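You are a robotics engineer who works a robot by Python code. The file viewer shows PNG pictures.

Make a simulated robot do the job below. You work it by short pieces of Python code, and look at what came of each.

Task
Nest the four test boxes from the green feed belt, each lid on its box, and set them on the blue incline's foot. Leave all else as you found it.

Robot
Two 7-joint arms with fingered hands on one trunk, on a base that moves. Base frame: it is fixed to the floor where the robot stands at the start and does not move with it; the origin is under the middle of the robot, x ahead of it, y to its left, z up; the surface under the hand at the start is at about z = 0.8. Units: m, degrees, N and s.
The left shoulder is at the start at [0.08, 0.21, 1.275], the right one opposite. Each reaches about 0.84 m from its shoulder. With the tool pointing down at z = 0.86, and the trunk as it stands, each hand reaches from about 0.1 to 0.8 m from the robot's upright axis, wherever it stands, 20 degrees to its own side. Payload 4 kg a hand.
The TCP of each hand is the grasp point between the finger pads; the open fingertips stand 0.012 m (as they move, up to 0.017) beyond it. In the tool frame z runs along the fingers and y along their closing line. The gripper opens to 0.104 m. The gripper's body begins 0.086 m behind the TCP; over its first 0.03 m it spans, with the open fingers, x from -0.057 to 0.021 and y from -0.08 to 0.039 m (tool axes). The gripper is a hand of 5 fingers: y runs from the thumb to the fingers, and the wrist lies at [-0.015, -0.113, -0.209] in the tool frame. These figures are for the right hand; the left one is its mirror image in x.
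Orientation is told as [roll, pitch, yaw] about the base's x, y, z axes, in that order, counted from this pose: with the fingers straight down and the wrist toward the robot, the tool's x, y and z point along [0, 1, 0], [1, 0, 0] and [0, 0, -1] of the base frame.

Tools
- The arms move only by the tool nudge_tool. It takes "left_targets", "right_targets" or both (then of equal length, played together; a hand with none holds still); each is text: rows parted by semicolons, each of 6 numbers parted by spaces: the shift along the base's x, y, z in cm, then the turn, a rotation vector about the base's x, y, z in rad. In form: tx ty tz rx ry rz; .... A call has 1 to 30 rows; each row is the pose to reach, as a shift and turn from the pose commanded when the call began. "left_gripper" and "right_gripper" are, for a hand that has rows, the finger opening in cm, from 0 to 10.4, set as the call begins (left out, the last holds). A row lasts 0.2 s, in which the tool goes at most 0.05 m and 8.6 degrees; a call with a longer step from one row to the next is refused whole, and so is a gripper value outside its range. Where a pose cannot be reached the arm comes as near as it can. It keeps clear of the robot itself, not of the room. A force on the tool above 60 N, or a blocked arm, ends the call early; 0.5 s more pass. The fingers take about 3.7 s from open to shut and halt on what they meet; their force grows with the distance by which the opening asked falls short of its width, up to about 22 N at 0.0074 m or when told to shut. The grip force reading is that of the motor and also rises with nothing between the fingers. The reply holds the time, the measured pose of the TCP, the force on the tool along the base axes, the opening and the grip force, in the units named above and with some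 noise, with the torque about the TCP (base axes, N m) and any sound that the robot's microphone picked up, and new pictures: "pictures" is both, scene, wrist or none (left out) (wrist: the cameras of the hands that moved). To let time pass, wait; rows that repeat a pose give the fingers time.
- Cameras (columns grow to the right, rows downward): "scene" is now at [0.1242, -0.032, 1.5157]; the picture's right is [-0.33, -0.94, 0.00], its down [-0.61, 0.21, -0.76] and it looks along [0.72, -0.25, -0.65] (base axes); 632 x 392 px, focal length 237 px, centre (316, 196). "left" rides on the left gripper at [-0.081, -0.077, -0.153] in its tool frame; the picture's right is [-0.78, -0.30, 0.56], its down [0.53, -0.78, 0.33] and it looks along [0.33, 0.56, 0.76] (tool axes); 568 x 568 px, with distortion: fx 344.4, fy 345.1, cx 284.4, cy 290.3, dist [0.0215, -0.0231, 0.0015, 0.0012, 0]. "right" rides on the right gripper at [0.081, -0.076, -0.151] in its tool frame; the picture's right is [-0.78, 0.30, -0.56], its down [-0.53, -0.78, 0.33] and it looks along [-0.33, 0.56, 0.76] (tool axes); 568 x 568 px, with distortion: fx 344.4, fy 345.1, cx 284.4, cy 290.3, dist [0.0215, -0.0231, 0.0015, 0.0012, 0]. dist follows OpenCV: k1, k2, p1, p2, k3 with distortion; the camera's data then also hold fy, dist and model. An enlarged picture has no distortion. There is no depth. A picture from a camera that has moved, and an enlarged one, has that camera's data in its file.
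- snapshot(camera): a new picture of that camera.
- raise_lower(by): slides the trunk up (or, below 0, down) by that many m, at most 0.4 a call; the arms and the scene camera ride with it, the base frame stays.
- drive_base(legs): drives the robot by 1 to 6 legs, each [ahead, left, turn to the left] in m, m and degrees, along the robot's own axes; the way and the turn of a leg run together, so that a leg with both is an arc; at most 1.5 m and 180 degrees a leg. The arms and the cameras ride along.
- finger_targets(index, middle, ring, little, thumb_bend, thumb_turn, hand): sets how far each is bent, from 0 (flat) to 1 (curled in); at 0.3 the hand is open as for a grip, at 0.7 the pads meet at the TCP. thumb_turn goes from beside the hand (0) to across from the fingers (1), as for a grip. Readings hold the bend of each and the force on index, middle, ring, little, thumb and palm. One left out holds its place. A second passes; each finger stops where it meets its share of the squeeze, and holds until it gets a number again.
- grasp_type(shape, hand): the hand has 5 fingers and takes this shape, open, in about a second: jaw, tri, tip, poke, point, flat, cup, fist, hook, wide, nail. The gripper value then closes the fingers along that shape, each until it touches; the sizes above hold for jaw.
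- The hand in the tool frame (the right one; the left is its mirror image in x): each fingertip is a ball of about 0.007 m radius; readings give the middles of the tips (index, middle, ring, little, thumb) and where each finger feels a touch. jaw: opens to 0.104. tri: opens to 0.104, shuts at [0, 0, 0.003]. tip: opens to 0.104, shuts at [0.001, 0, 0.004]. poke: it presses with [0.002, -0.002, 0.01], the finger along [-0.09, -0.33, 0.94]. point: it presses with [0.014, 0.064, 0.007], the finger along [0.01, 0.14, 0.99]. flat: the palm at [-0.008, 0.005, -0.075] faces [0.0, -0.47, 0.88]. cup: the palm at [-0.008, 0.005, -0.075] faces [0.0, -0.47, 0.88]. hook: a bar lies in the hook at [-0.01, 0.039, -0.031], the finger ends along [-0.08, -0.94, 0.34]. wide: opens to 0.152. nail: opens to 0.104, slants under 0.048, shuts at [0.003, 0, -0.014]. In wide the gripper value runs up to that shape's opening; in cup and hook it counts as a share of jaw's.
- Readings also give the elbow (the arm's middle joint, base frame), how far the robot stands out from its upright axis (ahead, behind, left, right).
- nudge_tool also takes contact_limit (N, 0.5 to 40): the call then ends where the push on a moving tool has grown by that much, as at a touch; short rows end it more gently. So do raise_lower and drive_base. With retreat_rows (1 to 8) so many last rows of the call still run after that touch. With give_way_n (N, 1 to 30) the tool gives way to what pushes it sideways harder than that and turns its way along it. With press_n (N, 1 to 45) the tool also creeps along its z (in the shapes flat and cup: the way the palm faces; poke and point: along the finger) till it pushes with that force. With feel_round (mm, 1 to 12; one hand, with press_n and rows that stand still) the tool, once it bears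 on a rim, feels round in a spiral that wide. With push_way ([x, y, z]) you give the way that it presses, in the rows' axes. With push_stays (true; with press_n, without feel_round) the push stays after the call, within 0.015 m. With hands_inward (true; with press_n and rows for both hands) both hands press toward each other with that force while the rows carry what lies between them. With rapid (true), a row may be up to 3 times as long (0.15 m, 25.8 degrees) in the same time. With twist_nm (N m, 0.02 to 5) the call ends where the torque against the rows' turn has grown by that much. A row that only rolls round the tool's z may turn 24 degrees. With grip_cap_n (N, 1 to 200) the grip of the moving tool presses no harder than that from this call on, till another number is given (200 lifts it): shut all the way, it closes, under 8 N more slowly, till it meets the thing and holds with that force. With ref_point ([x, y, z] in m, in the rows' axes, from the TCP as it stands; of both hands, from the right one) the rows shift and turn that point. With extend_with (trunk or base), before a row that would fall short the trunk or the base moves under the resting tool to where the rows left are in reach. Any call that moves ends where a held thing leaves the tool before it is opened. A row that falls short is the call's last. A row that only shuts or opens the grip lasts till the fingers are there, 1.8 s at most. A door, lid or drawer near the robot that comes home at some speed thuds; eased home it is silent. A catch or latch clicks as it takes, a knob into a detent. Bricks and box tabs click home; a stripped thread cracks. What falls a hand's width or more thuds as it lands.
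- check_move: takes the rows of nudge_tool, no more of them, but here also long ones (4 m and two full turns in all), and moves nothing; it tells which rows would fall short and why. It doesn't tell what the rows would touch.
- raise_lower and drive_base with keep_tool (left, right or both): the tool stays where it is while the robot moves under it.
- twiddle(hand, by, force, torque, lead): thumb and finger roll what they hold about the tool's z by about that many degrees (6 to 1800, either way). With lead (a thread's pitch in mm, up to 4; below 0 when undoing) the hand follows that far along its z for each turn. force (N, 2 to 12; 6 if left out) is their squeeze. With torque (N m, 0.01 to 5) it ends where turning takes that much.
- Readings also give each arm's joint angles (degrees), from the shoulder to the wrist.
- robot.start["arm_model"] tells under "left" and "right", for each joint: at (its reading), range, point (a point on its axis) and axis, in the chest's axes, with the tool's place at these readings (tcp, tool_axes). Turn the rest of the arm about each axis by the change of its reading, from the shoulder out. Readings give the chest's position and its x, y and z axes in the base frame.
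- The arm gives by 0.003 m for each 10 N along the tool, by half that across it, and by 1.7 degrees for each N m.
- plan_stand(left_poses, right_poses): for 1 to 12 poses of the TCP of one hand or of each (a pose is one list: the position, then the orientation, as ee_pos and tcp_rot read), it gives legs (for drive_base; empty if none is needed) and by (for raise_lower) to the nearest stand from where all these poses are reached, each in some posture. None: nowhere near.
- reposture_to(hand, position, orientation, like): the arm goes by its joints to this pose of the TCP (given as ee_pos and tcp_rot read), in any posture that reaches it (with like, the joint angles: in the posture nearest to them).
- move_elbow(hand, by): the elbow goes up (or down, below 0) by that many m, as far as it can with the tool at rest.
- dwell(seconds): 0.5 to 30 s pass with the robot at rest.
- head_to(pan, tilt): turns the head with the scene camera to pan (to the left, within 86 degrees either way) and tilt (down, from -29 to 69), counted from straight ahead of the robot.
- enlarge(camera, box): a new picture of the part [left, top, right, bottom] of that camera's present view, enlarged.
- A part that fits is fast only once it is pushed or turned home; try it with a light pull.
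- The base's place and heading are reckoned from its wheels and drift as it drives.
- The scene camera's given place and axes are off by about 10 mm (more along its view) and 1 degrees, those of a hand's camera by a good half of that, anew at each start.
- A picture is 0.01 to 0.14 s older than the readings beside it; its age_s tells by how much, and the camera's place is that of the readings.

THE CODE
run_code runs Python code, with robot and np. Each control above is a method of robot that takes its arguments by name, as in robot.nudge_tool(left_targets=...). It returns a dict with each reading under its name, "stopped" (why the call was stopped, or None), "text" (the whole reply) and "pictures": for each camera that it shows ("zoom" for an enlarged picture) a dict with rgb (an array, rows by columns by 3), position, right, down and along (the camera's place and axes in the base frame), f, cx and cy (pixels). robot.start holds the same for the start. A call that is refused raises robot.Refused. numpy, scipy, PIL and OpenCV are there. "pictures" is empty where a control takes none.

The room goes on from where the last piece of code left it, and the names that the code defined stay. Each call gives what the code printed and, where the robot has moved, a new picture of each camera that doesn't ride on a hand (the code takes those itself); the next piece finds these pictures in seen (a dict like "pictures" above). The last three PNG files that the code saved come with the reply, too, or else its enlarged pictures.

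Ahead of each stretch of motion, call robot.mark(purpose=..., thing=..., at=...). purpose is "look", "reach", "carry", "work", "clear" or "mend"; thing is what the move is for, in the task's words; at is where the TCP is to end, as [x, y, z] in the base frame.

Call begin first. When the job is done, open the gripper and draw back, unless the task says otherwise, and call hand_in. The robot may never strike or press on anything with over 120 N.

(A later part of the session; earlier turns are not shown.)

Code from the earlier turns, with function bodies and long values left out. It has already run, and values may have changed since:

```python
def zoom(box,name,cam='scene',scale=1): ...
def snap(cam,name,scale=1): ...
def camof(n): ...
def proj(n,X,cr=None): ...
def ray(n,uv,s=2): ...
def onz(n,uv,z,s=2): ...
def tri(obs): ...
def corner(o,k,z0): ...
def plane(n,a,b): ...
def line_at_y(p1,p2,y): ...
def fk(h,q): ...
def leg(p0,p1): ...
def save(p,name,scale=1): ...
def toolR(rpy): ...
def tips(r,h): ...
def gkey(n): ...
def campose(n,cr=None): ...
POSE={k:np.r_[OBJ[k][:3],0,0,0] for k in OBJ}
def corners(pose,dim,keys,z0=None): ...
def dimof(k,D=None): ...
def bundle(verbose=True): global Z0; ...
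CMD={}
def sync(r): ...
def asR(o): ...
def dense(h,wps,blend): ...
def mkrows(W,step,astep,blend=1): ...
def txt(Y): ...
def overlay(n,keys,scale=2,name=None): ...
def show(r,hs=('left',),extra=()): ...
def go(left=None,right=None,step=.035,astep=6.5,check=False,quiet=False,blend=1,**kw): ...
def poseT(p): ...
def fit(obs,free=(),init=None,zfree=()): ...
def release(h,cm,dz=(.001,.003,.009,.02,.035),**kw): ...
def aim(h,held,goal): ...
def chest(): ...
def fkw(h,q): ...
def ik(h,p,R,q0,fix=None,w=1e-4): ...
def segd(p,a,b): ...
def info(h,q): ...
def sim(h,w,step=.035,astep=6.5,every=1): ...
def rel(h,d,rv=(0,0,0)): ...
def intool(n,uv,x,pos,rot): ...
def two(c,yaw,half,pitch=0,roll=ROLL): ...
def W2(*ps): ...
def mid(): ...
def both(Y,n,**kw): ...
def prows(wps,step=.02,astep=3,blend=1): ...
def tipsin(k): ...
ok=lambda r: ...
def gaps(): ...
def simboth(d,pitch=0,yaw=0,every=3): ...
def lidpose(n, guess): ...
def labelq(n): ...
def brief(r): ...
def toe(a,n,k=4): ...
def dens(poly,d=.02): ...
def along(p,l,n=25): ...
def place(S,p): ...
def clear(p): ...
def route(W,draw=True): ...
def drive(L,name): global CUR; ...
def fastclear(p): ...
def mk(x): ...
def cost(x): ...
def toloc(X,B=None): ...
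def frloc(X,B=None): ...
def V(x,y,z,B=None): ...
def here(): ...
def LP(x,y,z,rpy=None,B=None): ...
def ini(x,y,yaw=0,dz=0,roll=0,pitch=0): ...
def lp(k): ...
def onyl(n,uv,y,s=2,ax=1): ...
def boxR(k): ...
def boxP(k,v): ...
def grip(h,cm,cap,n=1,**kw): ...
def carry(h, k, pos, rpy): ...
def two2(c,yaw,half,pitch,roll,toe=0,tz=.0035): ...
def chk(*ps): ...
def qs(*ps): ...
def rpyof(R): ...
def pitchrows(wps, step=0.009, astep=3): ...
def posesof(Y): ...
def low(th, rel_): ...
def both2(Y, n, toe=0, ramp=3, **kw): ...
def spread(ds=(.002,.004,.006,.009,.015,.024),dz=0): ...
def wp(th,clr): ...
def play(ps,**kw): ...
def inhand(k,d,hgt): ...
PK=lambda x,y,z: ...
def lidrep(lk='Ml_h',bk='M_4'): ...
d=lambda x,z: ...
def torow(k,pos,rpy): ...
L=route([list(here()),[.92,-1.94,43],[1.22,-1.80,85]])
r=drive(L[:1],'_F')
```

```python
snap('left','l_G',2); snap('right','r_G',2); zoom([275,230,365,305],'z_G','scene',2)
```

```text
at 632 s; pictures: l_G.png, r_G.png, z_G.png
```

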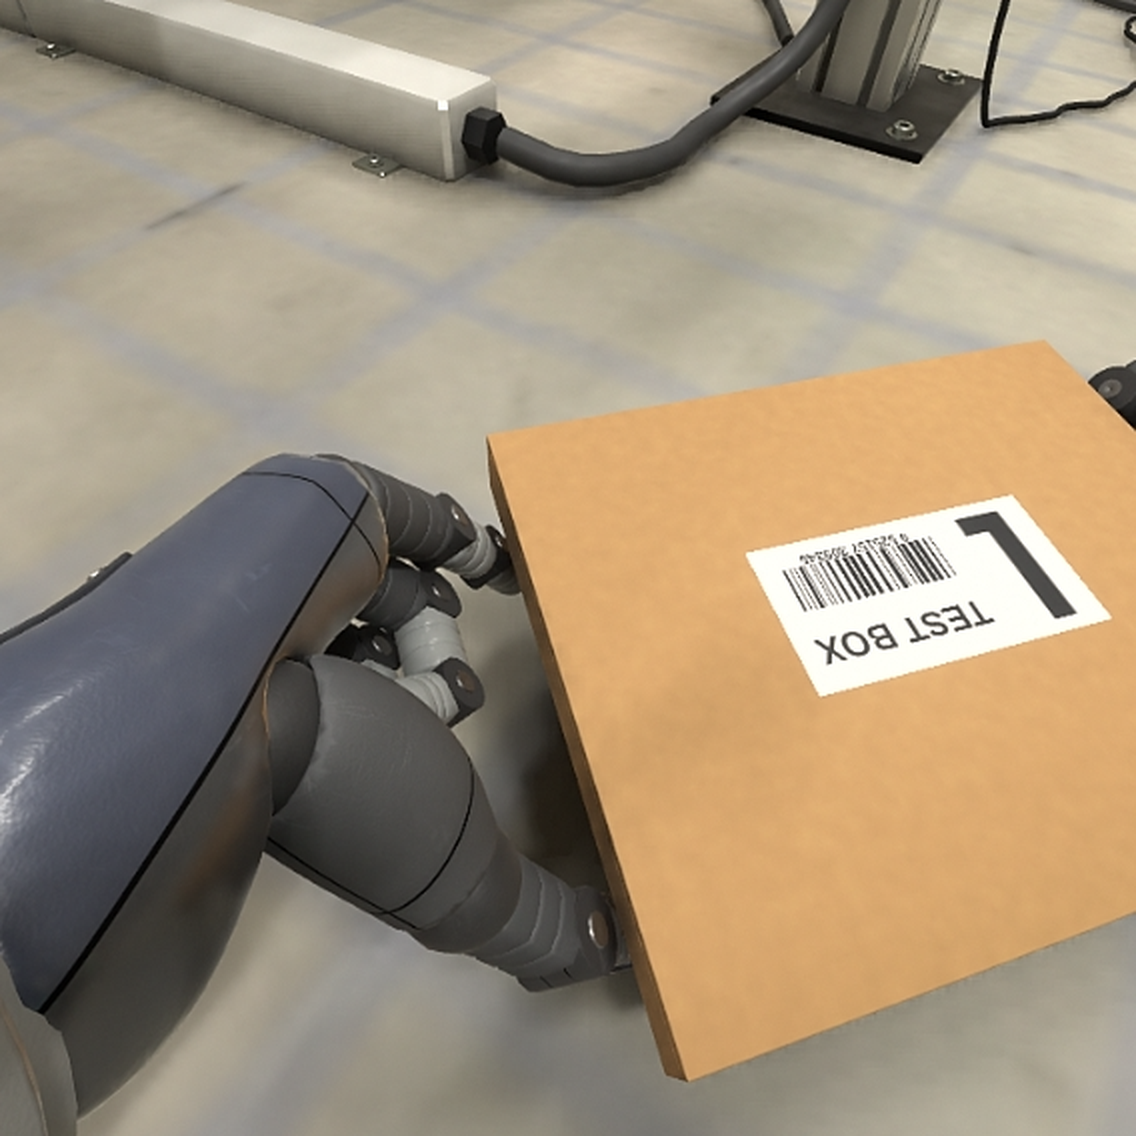

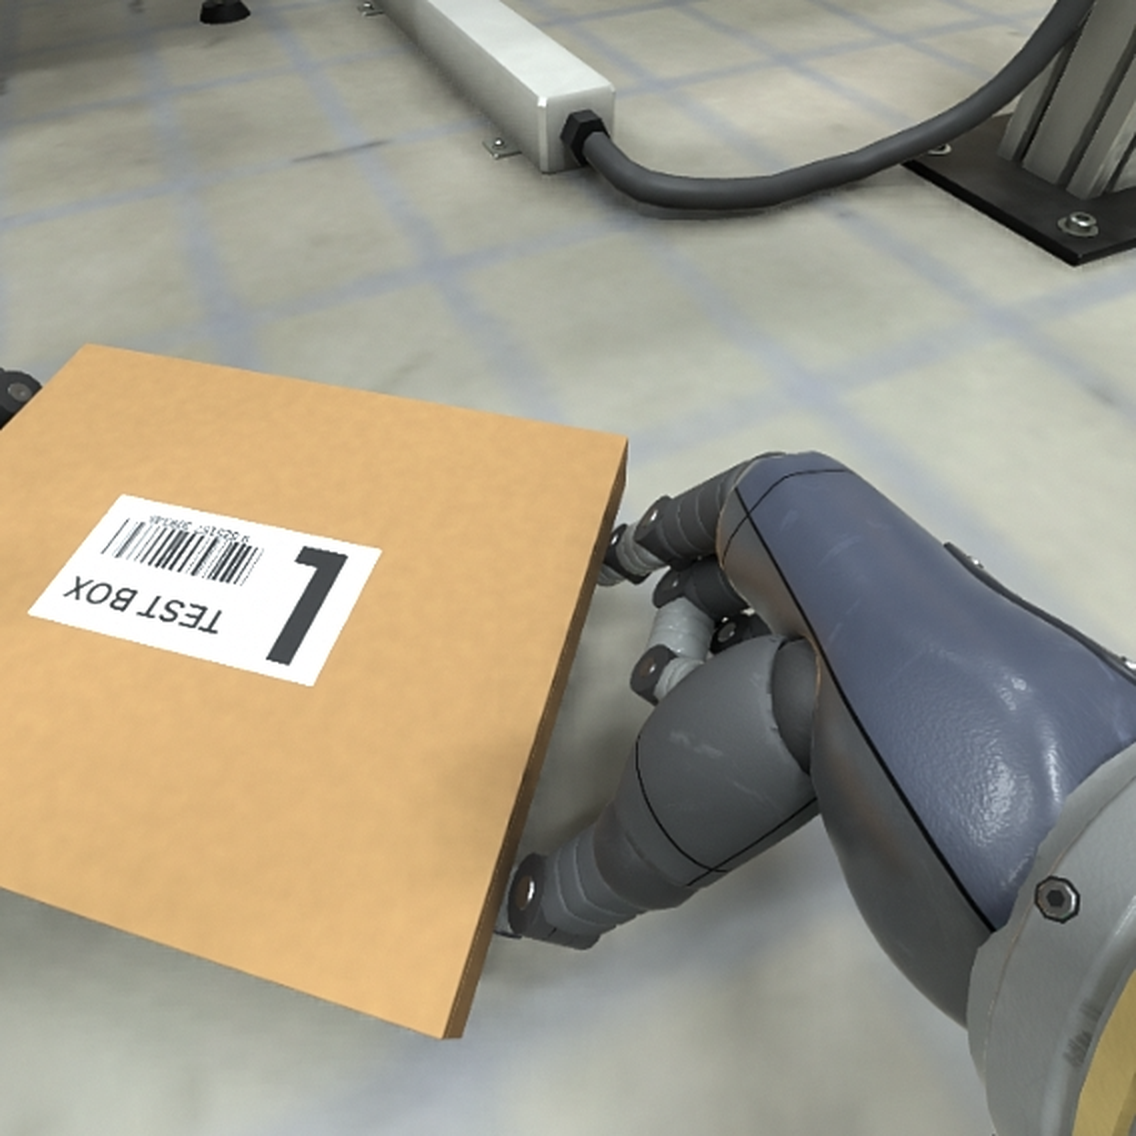

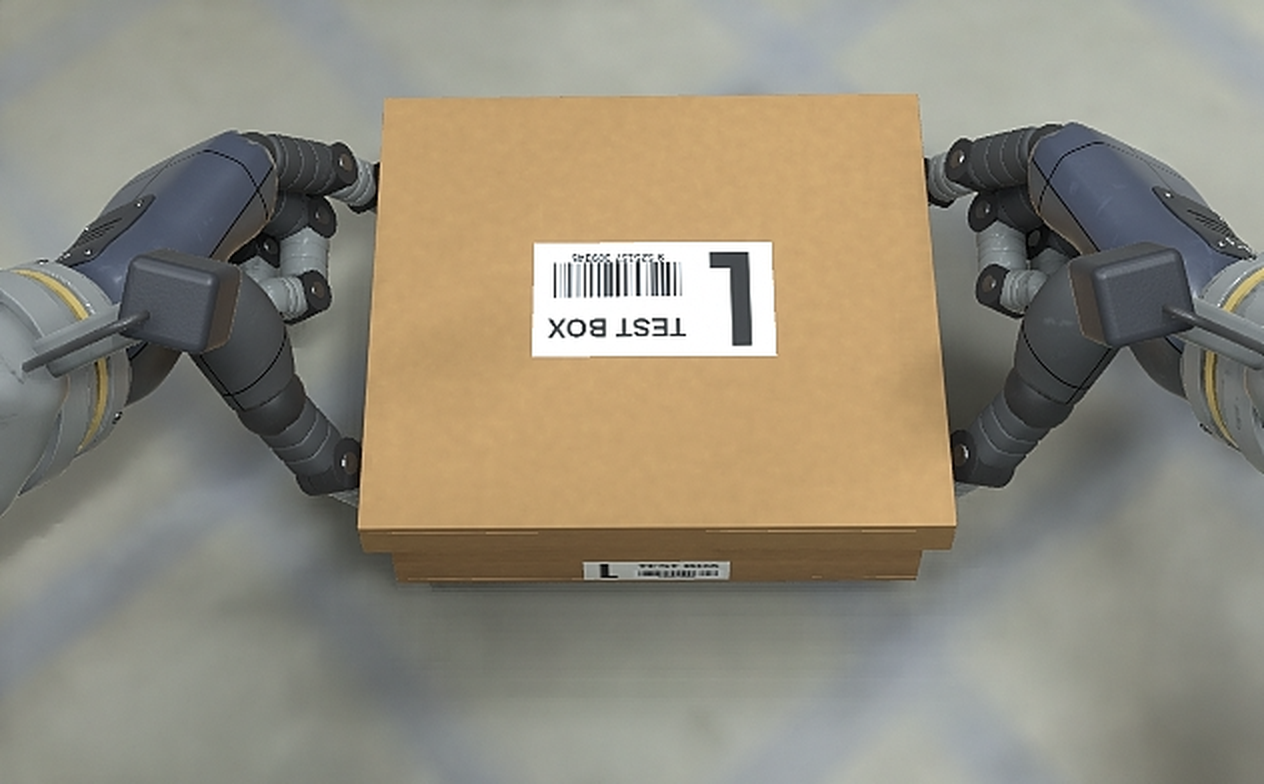

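```python
fit({'Ll_h':{'l_G':{'tFL':(487,436),'tFR':(1044,339),'tNL':(690,1081),'bNL':(668,1073)},'r_G':{'tFL':(87,343),'tFR':(627,437),'tNR':(439,1039)},'z_G':{'tFL':(385,98),'tFR':(918,94),'tNL':(358,527),'tNR':(957,524),'bNL':(364,553),'bNR':(951,549)}}},free=['Ll_h'],init={'Ll_h':ini(.525,-.005,-.5,.078)})
def inbox(r,k='Ll_h'):
    Rb=boxR(k); c=boxP(k,[0,0,-.0445]); print('bottom',toloc(c,here()).round(4))
    for h in('left','right'):
        R=toolR(r[h+'_tcp_rot']); p=np.array(r[h+'_ee_pos'])
        print(h,'tcp',(Rb.T@(p-c)).round(4),'tips',[(Rb.T@(t-c)).round(4) for t in tips(r,h)[[0,4]]],'touch',[(Rb.T@(p+R@r[h+'_touch'][i]-c)).round(4) for i in(0,4)])
inbox(r); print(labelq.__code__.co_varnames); print(r['left_tcp_rot'],r['right_tcp_rot'],r['left_finger_gap'],r['right_finger_gap'],r['left_finger_force'],r['right_finger_force'],r['left_wrist_torque'],r['right_wrist_torque'])
```

```text
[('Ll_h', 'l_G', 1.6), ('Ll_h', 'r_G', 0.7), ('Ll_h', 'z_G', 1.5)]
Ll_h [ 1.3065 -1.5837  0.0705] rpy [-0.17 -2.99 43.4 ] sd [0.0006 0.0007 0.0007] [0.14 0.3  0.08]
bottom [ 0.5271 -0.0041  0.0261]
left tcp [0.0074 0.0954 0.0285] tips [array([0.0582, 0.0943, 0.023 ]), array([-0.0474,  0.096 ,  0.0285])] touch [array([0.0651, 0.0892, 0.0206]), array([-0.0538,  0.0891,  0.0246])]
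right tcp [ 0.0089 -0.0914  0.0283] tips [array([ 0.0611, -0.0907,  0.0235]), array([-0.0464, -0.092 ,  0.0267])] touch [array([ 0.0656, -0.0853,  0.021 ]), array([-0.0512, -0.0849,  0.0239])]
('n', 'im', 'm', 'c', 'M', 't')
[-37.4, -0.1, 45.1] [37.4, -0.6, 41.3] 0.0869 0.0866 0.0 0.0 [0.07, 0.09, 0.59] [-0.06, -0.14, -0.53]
at 632 s; pictures: none, as the robot has not moved
```

```python
c=boxP('Ll_h',[0,0,-.0445]); yb=np.degrees(POSE['Ll_h'][2])
robot.mark(purpose='mend',thing='the nested test boxes',at=[c[0],c[1],.025])
y=torow('Ll_h',[c[0],c[1],.0435],[0,0,yb])
r=both2(prows([y],.007,1.5),18)
r=spread((.002,.005,.009,.014))
zoom([275,230,365,305],'z_H','scene',2)
print(r['left_ee_pos'],r['right_ee_pos'])
```

```text
t 633.4 None [0.9231, -1.942, 43.5]
  left [-12.7, 14.8, -1.4] ff 14.0 4.8 bend [0.36, 0.38, 0.99] tips [-0.0004, 0.051, 0.0039] [0.0014, -0.0553, 0.0005] touch [[-0.0039, 0.0558, 0.0104], [-0.0009, -0.0605, 0.008]]
  right [12.5, -13.6, 0.5] ff 12.8 5.7 bend [0.35, 0.38, 1.0] tips [0.001, 0.0526, 0.0045] [-0.0045, -0.0551, 0.0015] touch [[0.0041, 0.0566, 0.0082], [0.0006, -0.0595, 0.0076]]
 mid [ 0.535  -0.0042  0.028 ] [-37.1, 2.8, 44.8] [37.7, 2.6, 41.5] [-4.1, 20.4, 13.3, 37.1, 57.6, -35.8, -36.9] [5.3, 20.5, -2.5, 36.1, 65.5, -34.0, -36.5] {}
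t 634.7 None [0.9231, -1.942, 43.5]
  left [-2.3, 3.4, -0.6] ff 4.1 0.1 bend [0.4, 0.33, 0.97] tips [-0.0047, 0.0438, 0.0055] [-0.0013, -0.0568, 0.0018] touch [[-0.0088, 0.0484, 0.0112], None]
  right [3.3, -3.3, -1.0] ff 3.9 0.7 bend [0.39, 0.38, 0.98] tips [0.0038, 0.0456, 0.0057] [0.002, -0.0545, 0.0018] touch [[0.0078, 0.0488, 0.0105], [0.0067, -0.0595, 0.0088]]
[1.2418, -1.5047, 0.0281] [1.3826, -1.6499, 0.0276]
at 635 s; pictures: scene, z_H.png
```

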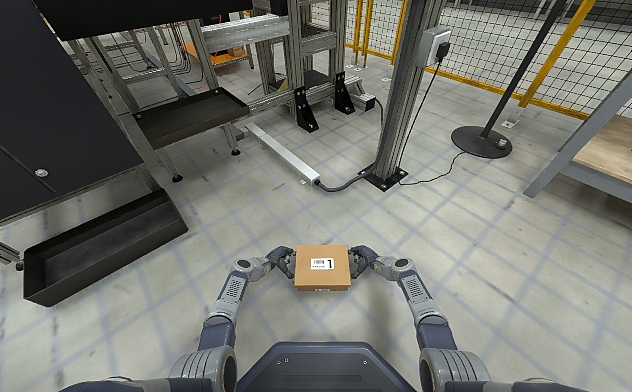

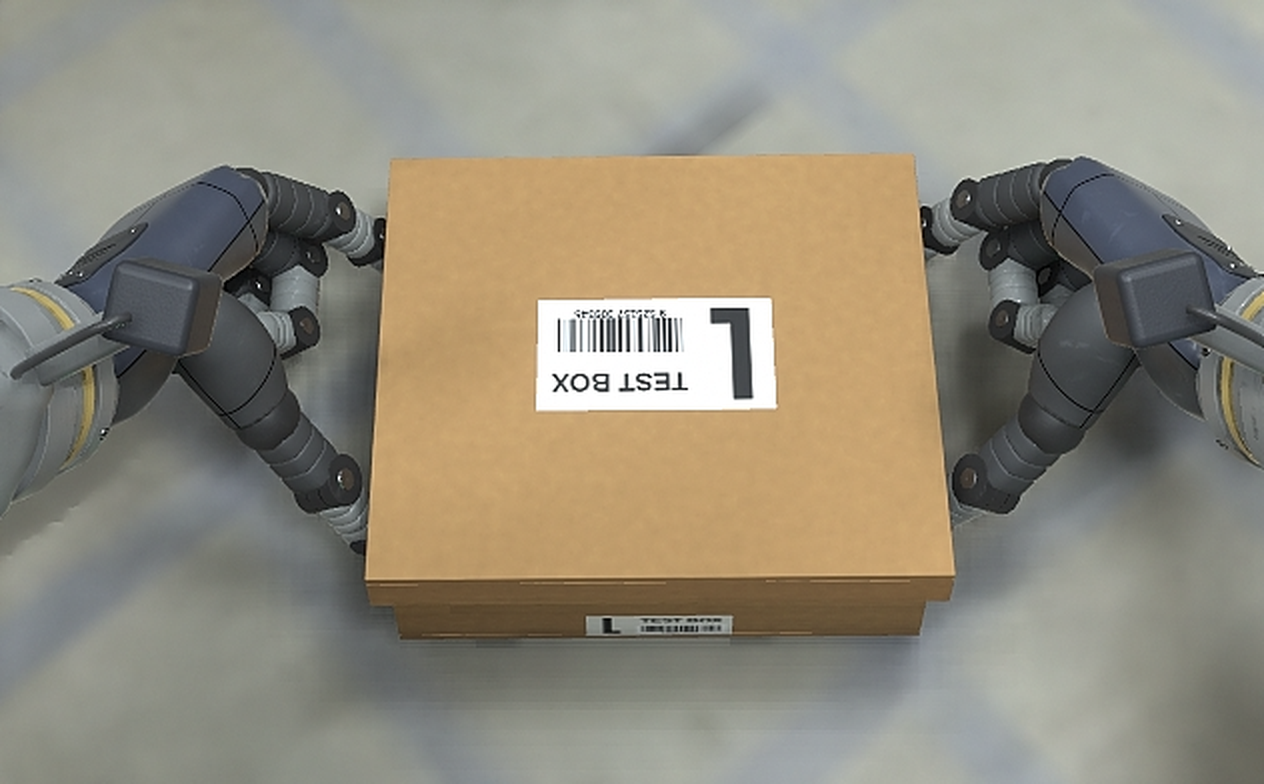

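```python
fit({'Ll_8':{'z_H':{'tFL':(391,158),'tFR':(914,154),'tNL':(365,580),'tNR':(955,575),'bNL':(370,606),'bNR':(951,601)}},'L_8':{'z_H':{'bNL':(399,640),'bNR':(920,636)}}},init={'Ll_8':ini(.52,-.005,0,.0445),'L_8':ini(.52,-.005,0)})
lp('Ll_8')
b=boxP('Ll_8',[0,0,-.0445]); yb=np.degrees(POSE['Ll_8'][2]); Rl=boxR('Ll_8'); g=b+Rl@[-.003,0,0]
m=(CMD['left'][0]+CMD['right'][0])/2
a1=two2([m[0],m[1],.026],yb,.107,1.5,38); a2=two2([g[0],g[1],.0235],yb,.106,0,38,-1); a3=two2([g[0],g[1],.0235],yb,.100,0,38,-1)
print(chk(a1,a2,a3))
r=go(**W2(a1,a2,a3),step=.006,left_gripper=7.5,right_gripper=7.5)
for h in('left','right'): print(h,[(Rl.T@(t-b)).round(4) for t in tips(r,h)[[0,4]]])
snap('left','l_I',2); snap('right','r_I',2); zoom([275,230,365,305],'z_I','scene',2)
```

```text
[('Ll_8', 'z_H', 2.9), ('L_8', 'z_H', 4.4)]
Ll_8 [ 1.2999 -1.5913  0.0446] rpy [-0.   -0.02 43.6 ] sd [0.0017 0.0017 0.0002] [0.06 0.06 0.14]
L_8 [ 1.301 -1.59  -0.   ] rpy [ 0.   -0.   43.62] sd [0.0019 0.0019 0.0002] [0.06 0.06 0.21]
Ll_8 local [ 0.5147 -0.005   0.0446] roll,pitch,yaw [-0.   -0.02  0.1 ]
['every row is in reach']
t 639.3 stopped None base [0.9231, -1.942, 43.5] chest [0.9212, -1.94, 0.6259]
left {'ee_pos': [1.2273, -1.5214, 0.0272], 'tcp_rot': [-38.2, 0.3, 43.7], 'ft_force': [-1.0, -0.1, 1.4], 'wrist_torque': [-0.01, 0.02, -0.03], 'finger_gap': 0.0779, 'finger_force': 0.0, 'shape': 'tip', 'bend': [0.41, 0.93, 0.95, 0.96, 0.4, 1.0], 'finger forces': [0.1, 0.1, 0.0, 0.0, 0.8, 0.0], 'fingertips': [[0.0008, 0.0443, 0.0033], [0.009, -0.0042, -0.0469], [0.0247, -0.0065, -0.055], [0.0365, -0.0089, -0.0615], [-0.0002, -0.0459, 0.0033]], 'touch': [None, None, None, None, [-0.0036, -0.0506, 0.0111]], 'joint angles': [-3.9, 15.3, 14.3, 41.7, 63.1, -37.7, -43.5], 'elbow': [0.8837, -1.6995, 0.3315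], "joints allow a turn about the tool's z of": [30.0, -10.0]}
right {'ee_pos': [1.3664, -1.6677, 0.027], 'tcp_rot': [38.1, 0.1, 43.4], 'ft_force': [0.1, 0.4, -0.1], 'wrist_torque': [-0.05, 0.04, 0.03], 'finger_gap': 0.0735, 'finger_force': 0.1, 'shape': 'tip', 'bend': [0.41, 0.93, 0.95, 0.96, 0.42, 1.0], 'finger forces': [0.1, 0.0, 0.1, 0.1, 0.0, 0.1], 'fingertips': [[-0.0002, 0.0446, 0.0036], [-0.0092, -0.0041, -0.047], [-0.0253, -0.0068, -0.0562], [-0.036, -0.0079, -0.062], [-0.0001, -0.0452, 0.0033]], 'joint angles': [7.4, 15.3, -1.3, 41.0, 68.6, -36.8, -43.7], 'elbow': [1.1689, -2.0062, 0.3285], "joints allow a turn about the tool's z of": [10.0, -30.0]}
left [array([0.0399, 0.0994, 0.0238]), array([-0.0503,  0.0984,  0.0249])]
right [array([ 0.04  , -0.0993,  0.0239]), array([-0.0498, -0.0991,  0.0244])]
at 639 s; pictures: scene, l_I.png, r_I.png, z_I.png
```

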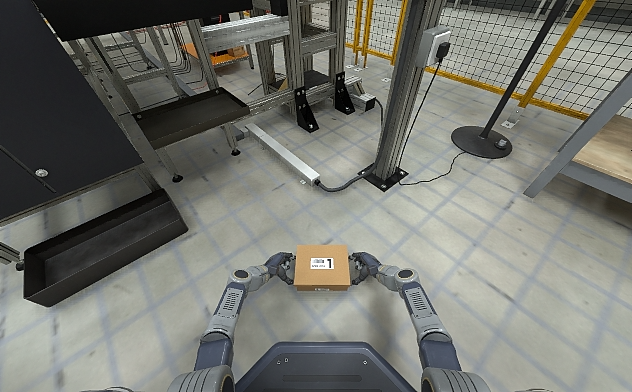

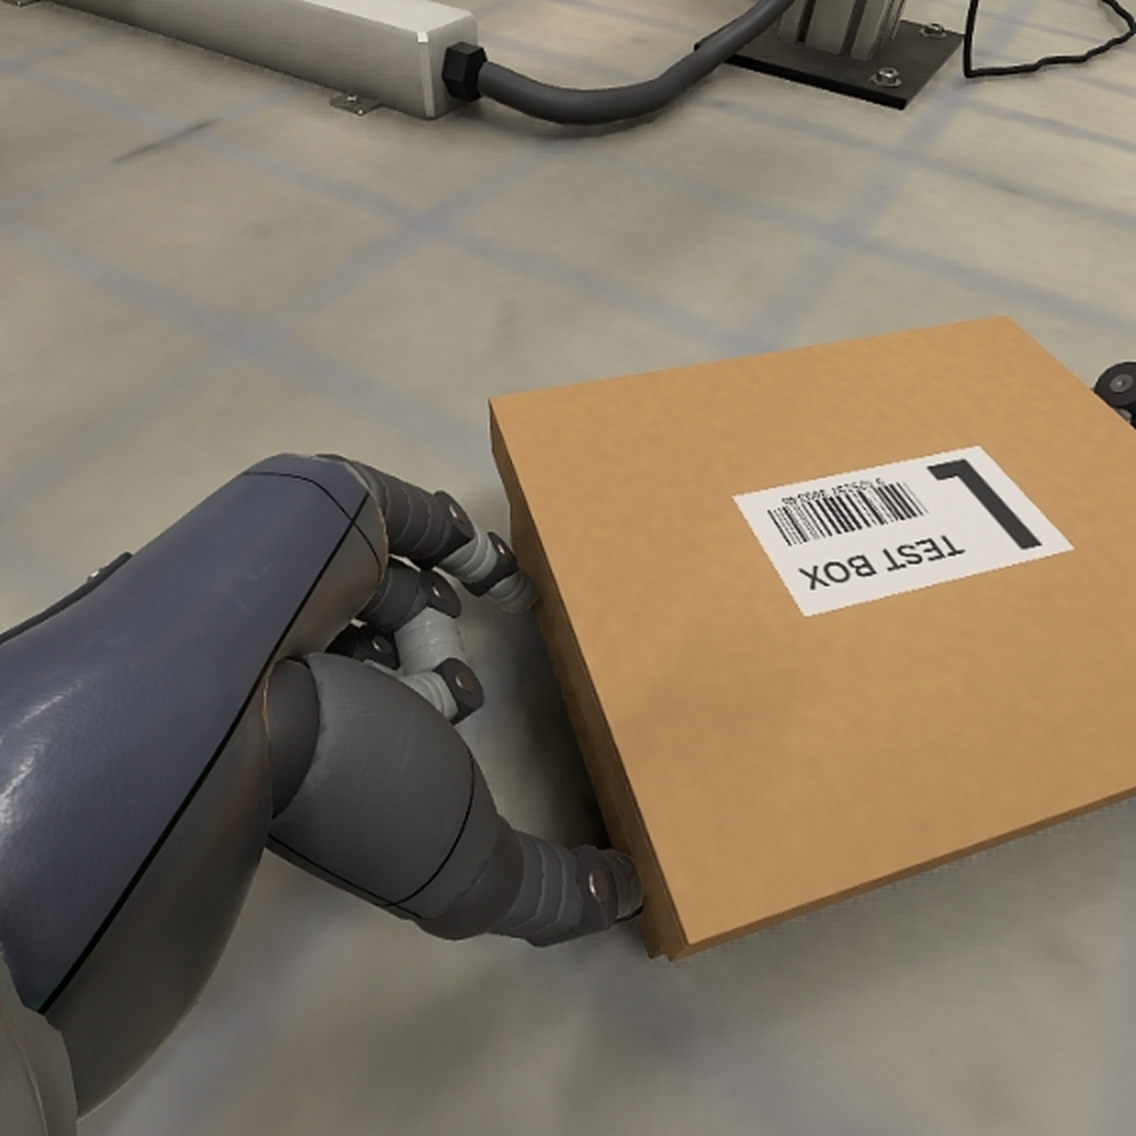

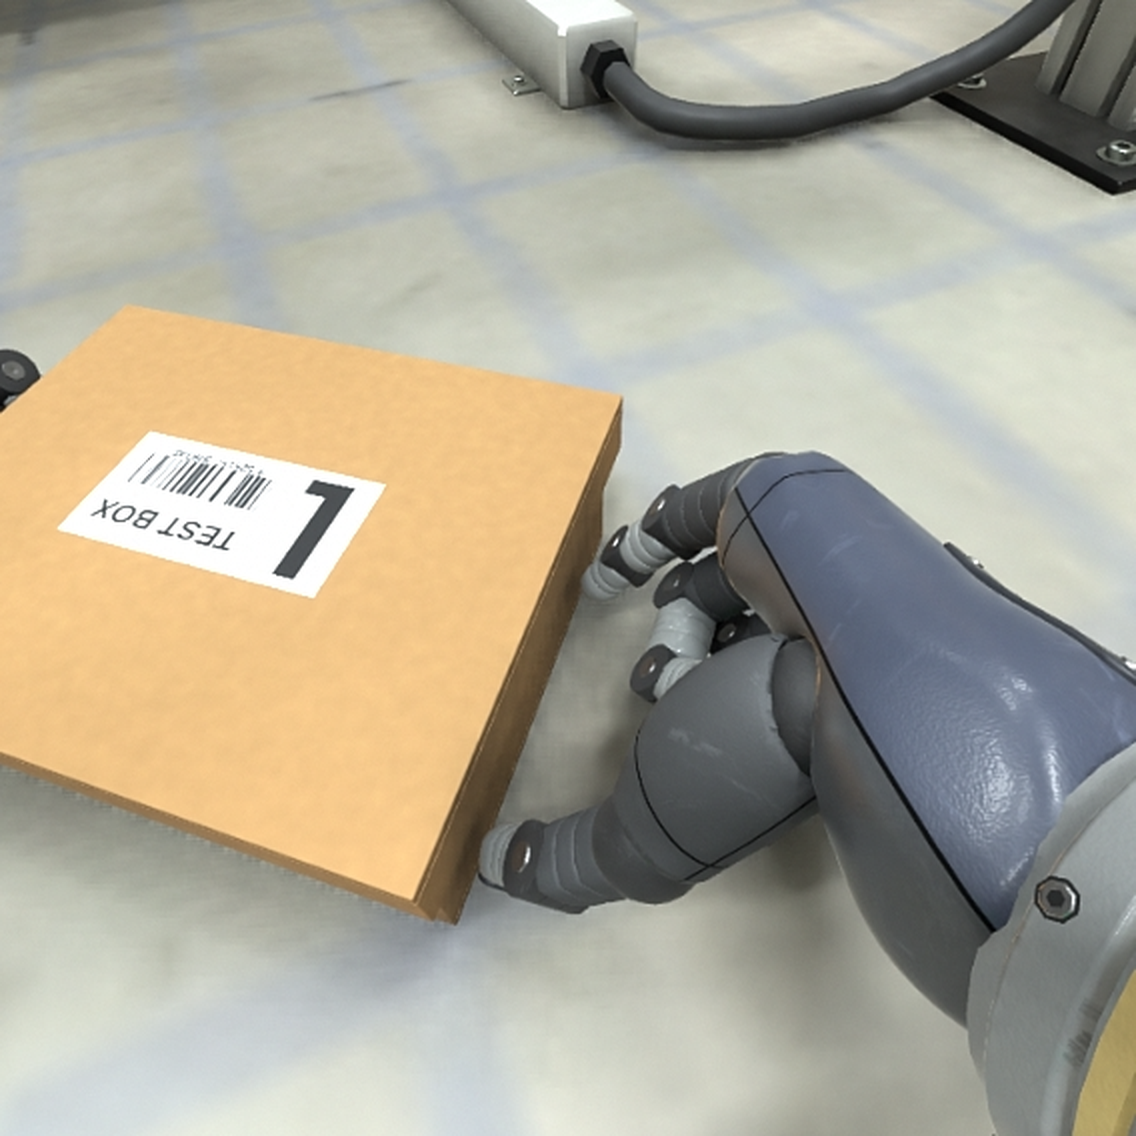

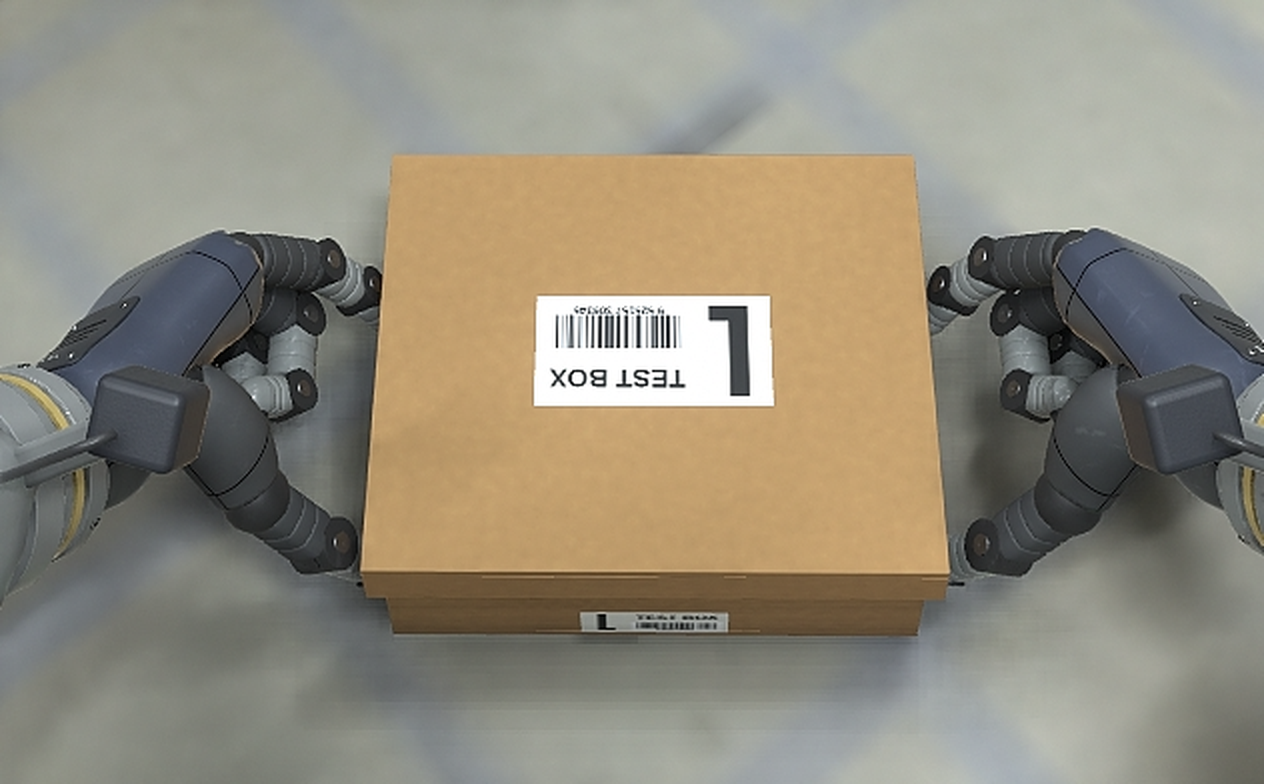

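```python
Y=np.zeros((4,6)); Y[:,:3]=Rl@[.004,0,0]
r=both2(Y,20)
for h in('left','right'): print(h,[(Rl.T@(t-b)).round(4) for t in tips(r,h)[[0,4]]])
if ok(r):
    robot.mark(purpose='carry',thing='the nested test boxes',at=[1.32,-.8,.86])
    r=both2(pitchrows([[0,0,.012,0],[.012,0,.034,0]],.008),20)
snap('left','l_J',2); snap('right','r_J',2); zoom([275,230,365,305],'z_J','scene',2)
```

```text
t 640.6 None [0.9231, -1.9421, 43.5]
  left [-12.2, 10.6, 1.0] ff 7.3 8.8 bend [0.41, 0.41, 1.0] tips [0.0021, 0.0451, 0.0032] [0.0051, -0.047, 0.0018] touch [[0.0005, 0.0495, 0.0102], [0.0014, -0.0522, 0.0105]]
  right [9.8, -13.1, 3.4] ff 8.6 7.3 bend [0.41, 0.4, 1.0] tips [-0.0014, 0.044, 0.0045] [-0.0047, -0.0458, 0.0027] touch [[0.0012, 0.0494, 0.0113], [0.0003, -0.051, 0.0106]]
 mid [ 0.5159 -0.0056  0.0272] [-37.7, 0.4, 43.9] [37.7, 0.0, 42.6] [-5.3, 16.0, 13.8, 41.2, 62.5, -35.8, -41.7] [5.9, 15.9, -1.6, 40.8, 68.4, -34.7, -42.0] {}
left [array([0.0462, 0.0935, 0.0229]), array([-0.046 ,  0.0962,  0.0228])]
right [array([ 0.0452, -0.094 ,  0.0228]), array([-0.0447, -0.0961,  0.0222])]
t 642.5 None [0.9231, -1.942, 43.5]
  left [-14.8, 13.5, -1.1] ff 9.3 10.6 bend [0.4, 0.41, 0.98] tips [0.0, 0.0448, 0.0043] [0.0004, -0.0463, 0.0032] touch [[-0.0031, 0.0499, 0.0106], [-0.0042, -0.051, 0.0107]]
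  right [14.5, -13.4, -2.1] ff 11.8 8.2 bend [0.4, 0.41, 1.0] tips [-0.0029, 0.0453, 0.0043] [-0.0083, -0.0392, 0.0033] touch [[-0.0013, 0.0483, 0.009], [-0.0068, -0.0442, 0.0115]]
 mid [ 0.5291 -0.005   0.0604] [-37.5, 0.0, 44.1] [37.4, -0.1, 42.0] [-5.8, 14.9, 12.8, 49.4, 55.3, -38.2, -31.3] [6.2, 14.8, -2.7, 49.3, 59.1, -36.9, -29.7] {}
at 642 s; pictures: scene, l_J.png, r_J.png, z_J.png
```

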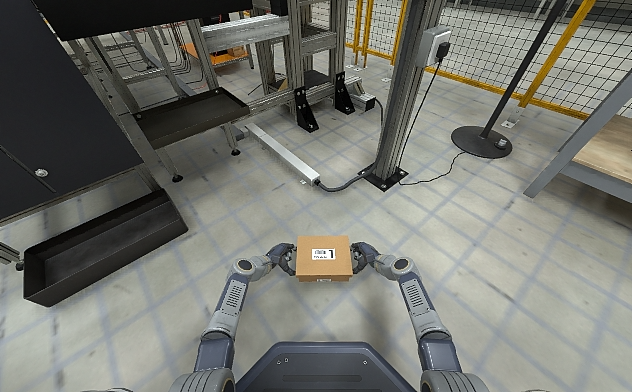

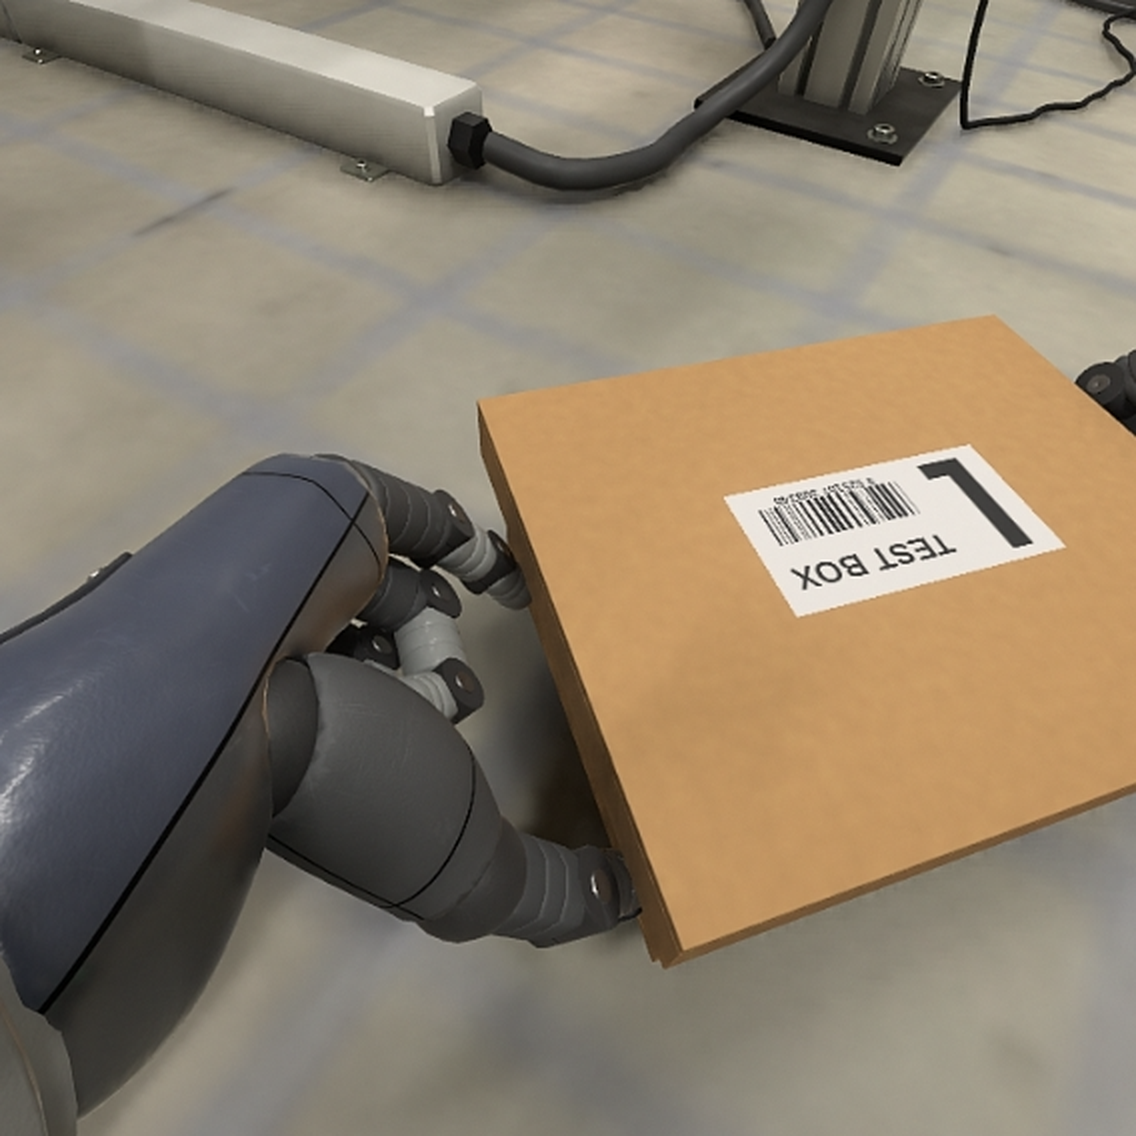

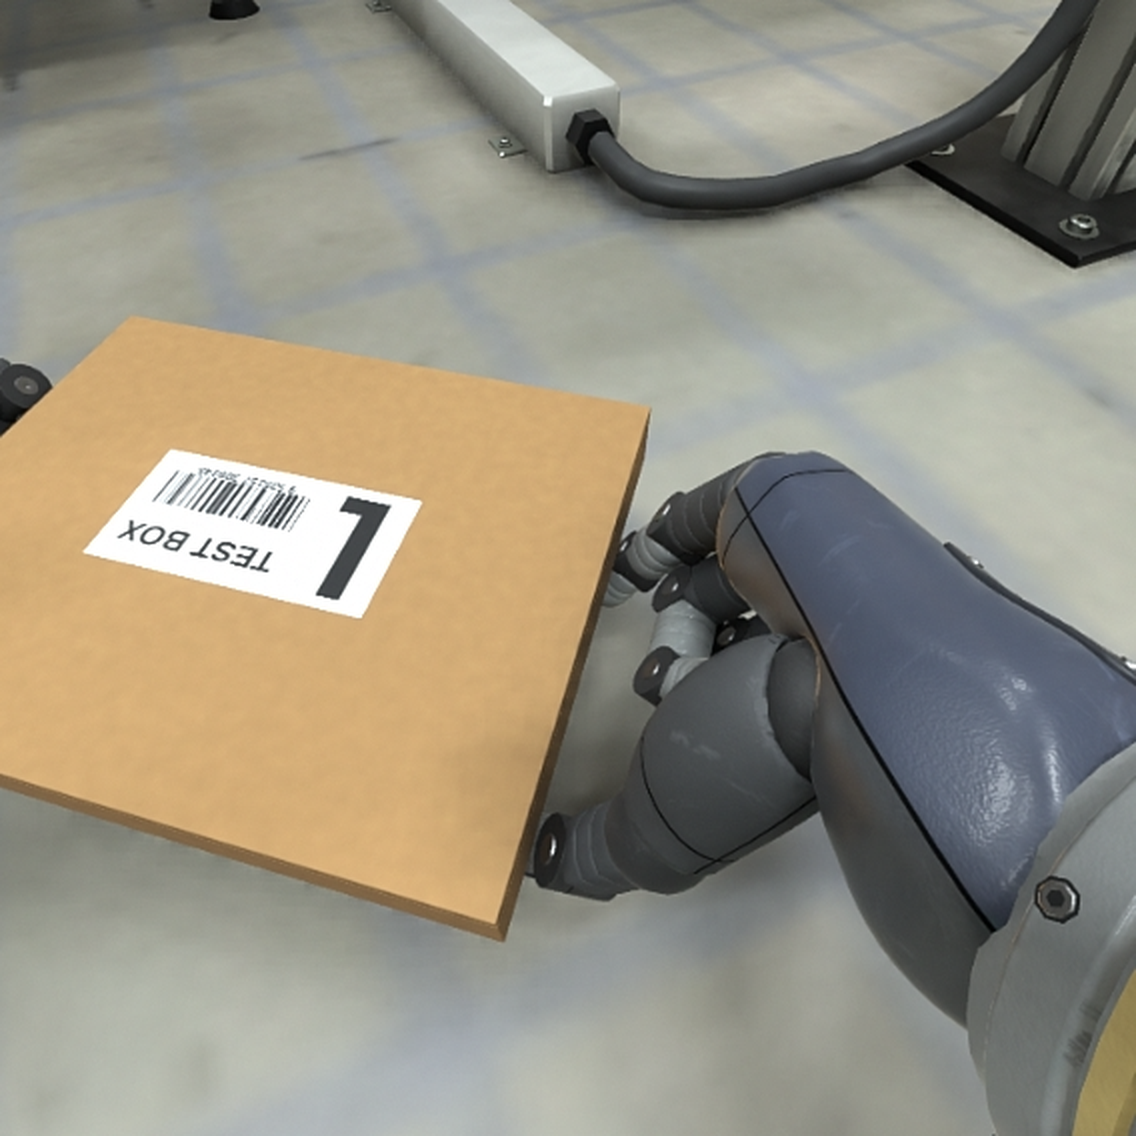

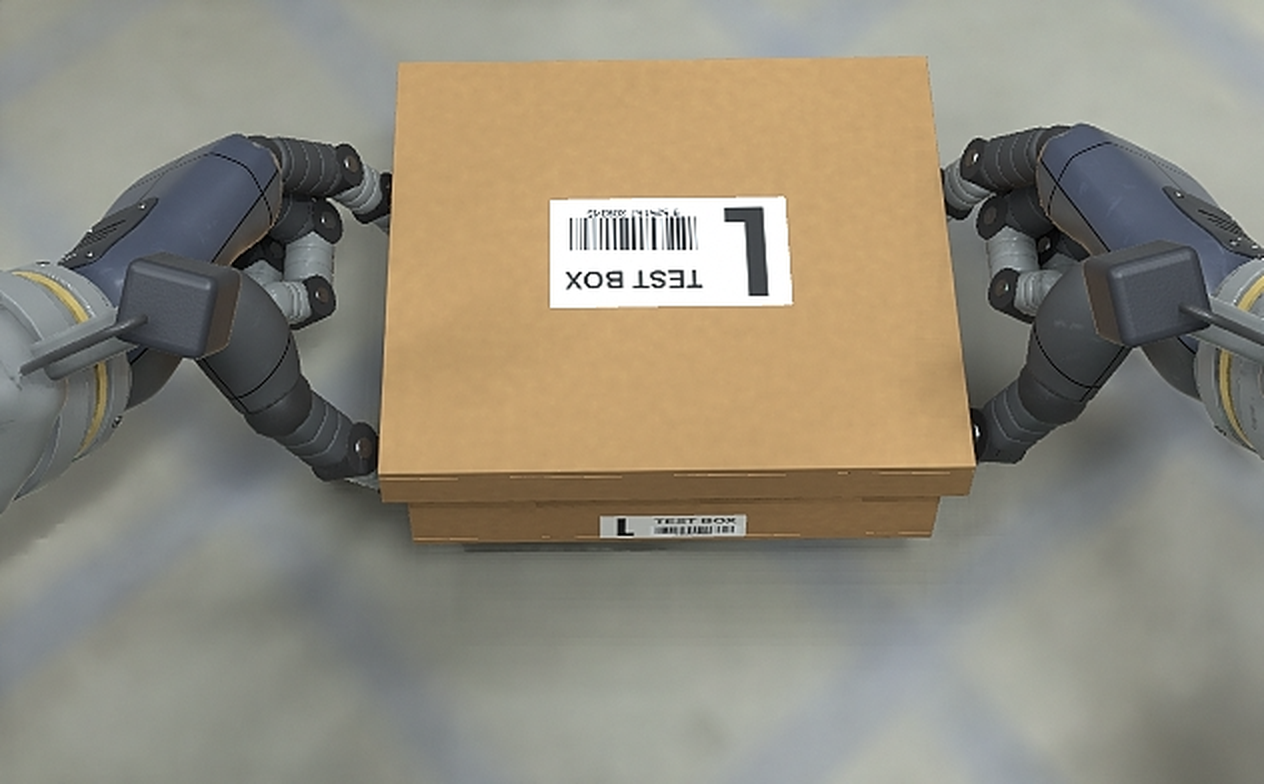

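```python
for nm,uv in [('duct end',(624,374)),('foot R',(471,306)),('foot L',(354,358)),('tray',(376,461))]: print(nm,onz('s_F',uv,0).round(3))
L=route([list(here()),[1.215,-1.80,84]],draw=False)
r=drive(L,'_K')
snap('right','r_K',2); zoom([275,230,365,305],'z_K','scene',2); snap('left','l_K',2)
```

```text
duct end [ 1.595 -1.25   0.   ]
foot R [ 1.492 -0.721  0.   ]
foot L [ 1.155 -0.682  0.   ]
tray [ 1.042 -1.038  0.   ]
[0.2619, -0.2032, 40.5] {'ducta': 0.044, 'cabb': 0.184, 'caba': 0.109, 'traya': 0.171}
t 644.6 None [1.2134, -1.8009, 84.5]
  left [-19.9, 0.4, -1.3] ff 9.1 10.6 bend [0.41, 0.41, 0.98] tips [0.0, 0.0448, 0.0043] [0.0004, -0.0463, 0.0032] touch [[-0.0026, 0.0488, 0.0103], [-0.004, -0.0517, 0.0111]]
  right [20.4, -0.1, -2.1] ff 11.5 8.2 bend [0.4, 0.42, 1.0] tips [-0.0029, 0.0453, 0.0043] [-0.009, -0.0404, 0.0036] touch [[-0.0005, 0.0488, 0.0106], [-0.0062, -0.0458, 0.0108]]
[0.59, 0.27, 0.285, 0.296] {}
('label', 443.1, 264.5, 90.7, 'corners', array([365, 250], dtype=int32), array([399, 307], dtype=int32), array([483, 225], dtype=int32))
at 645 s; pictures: scene, r_K.png, z_K.png, l_K.png
```

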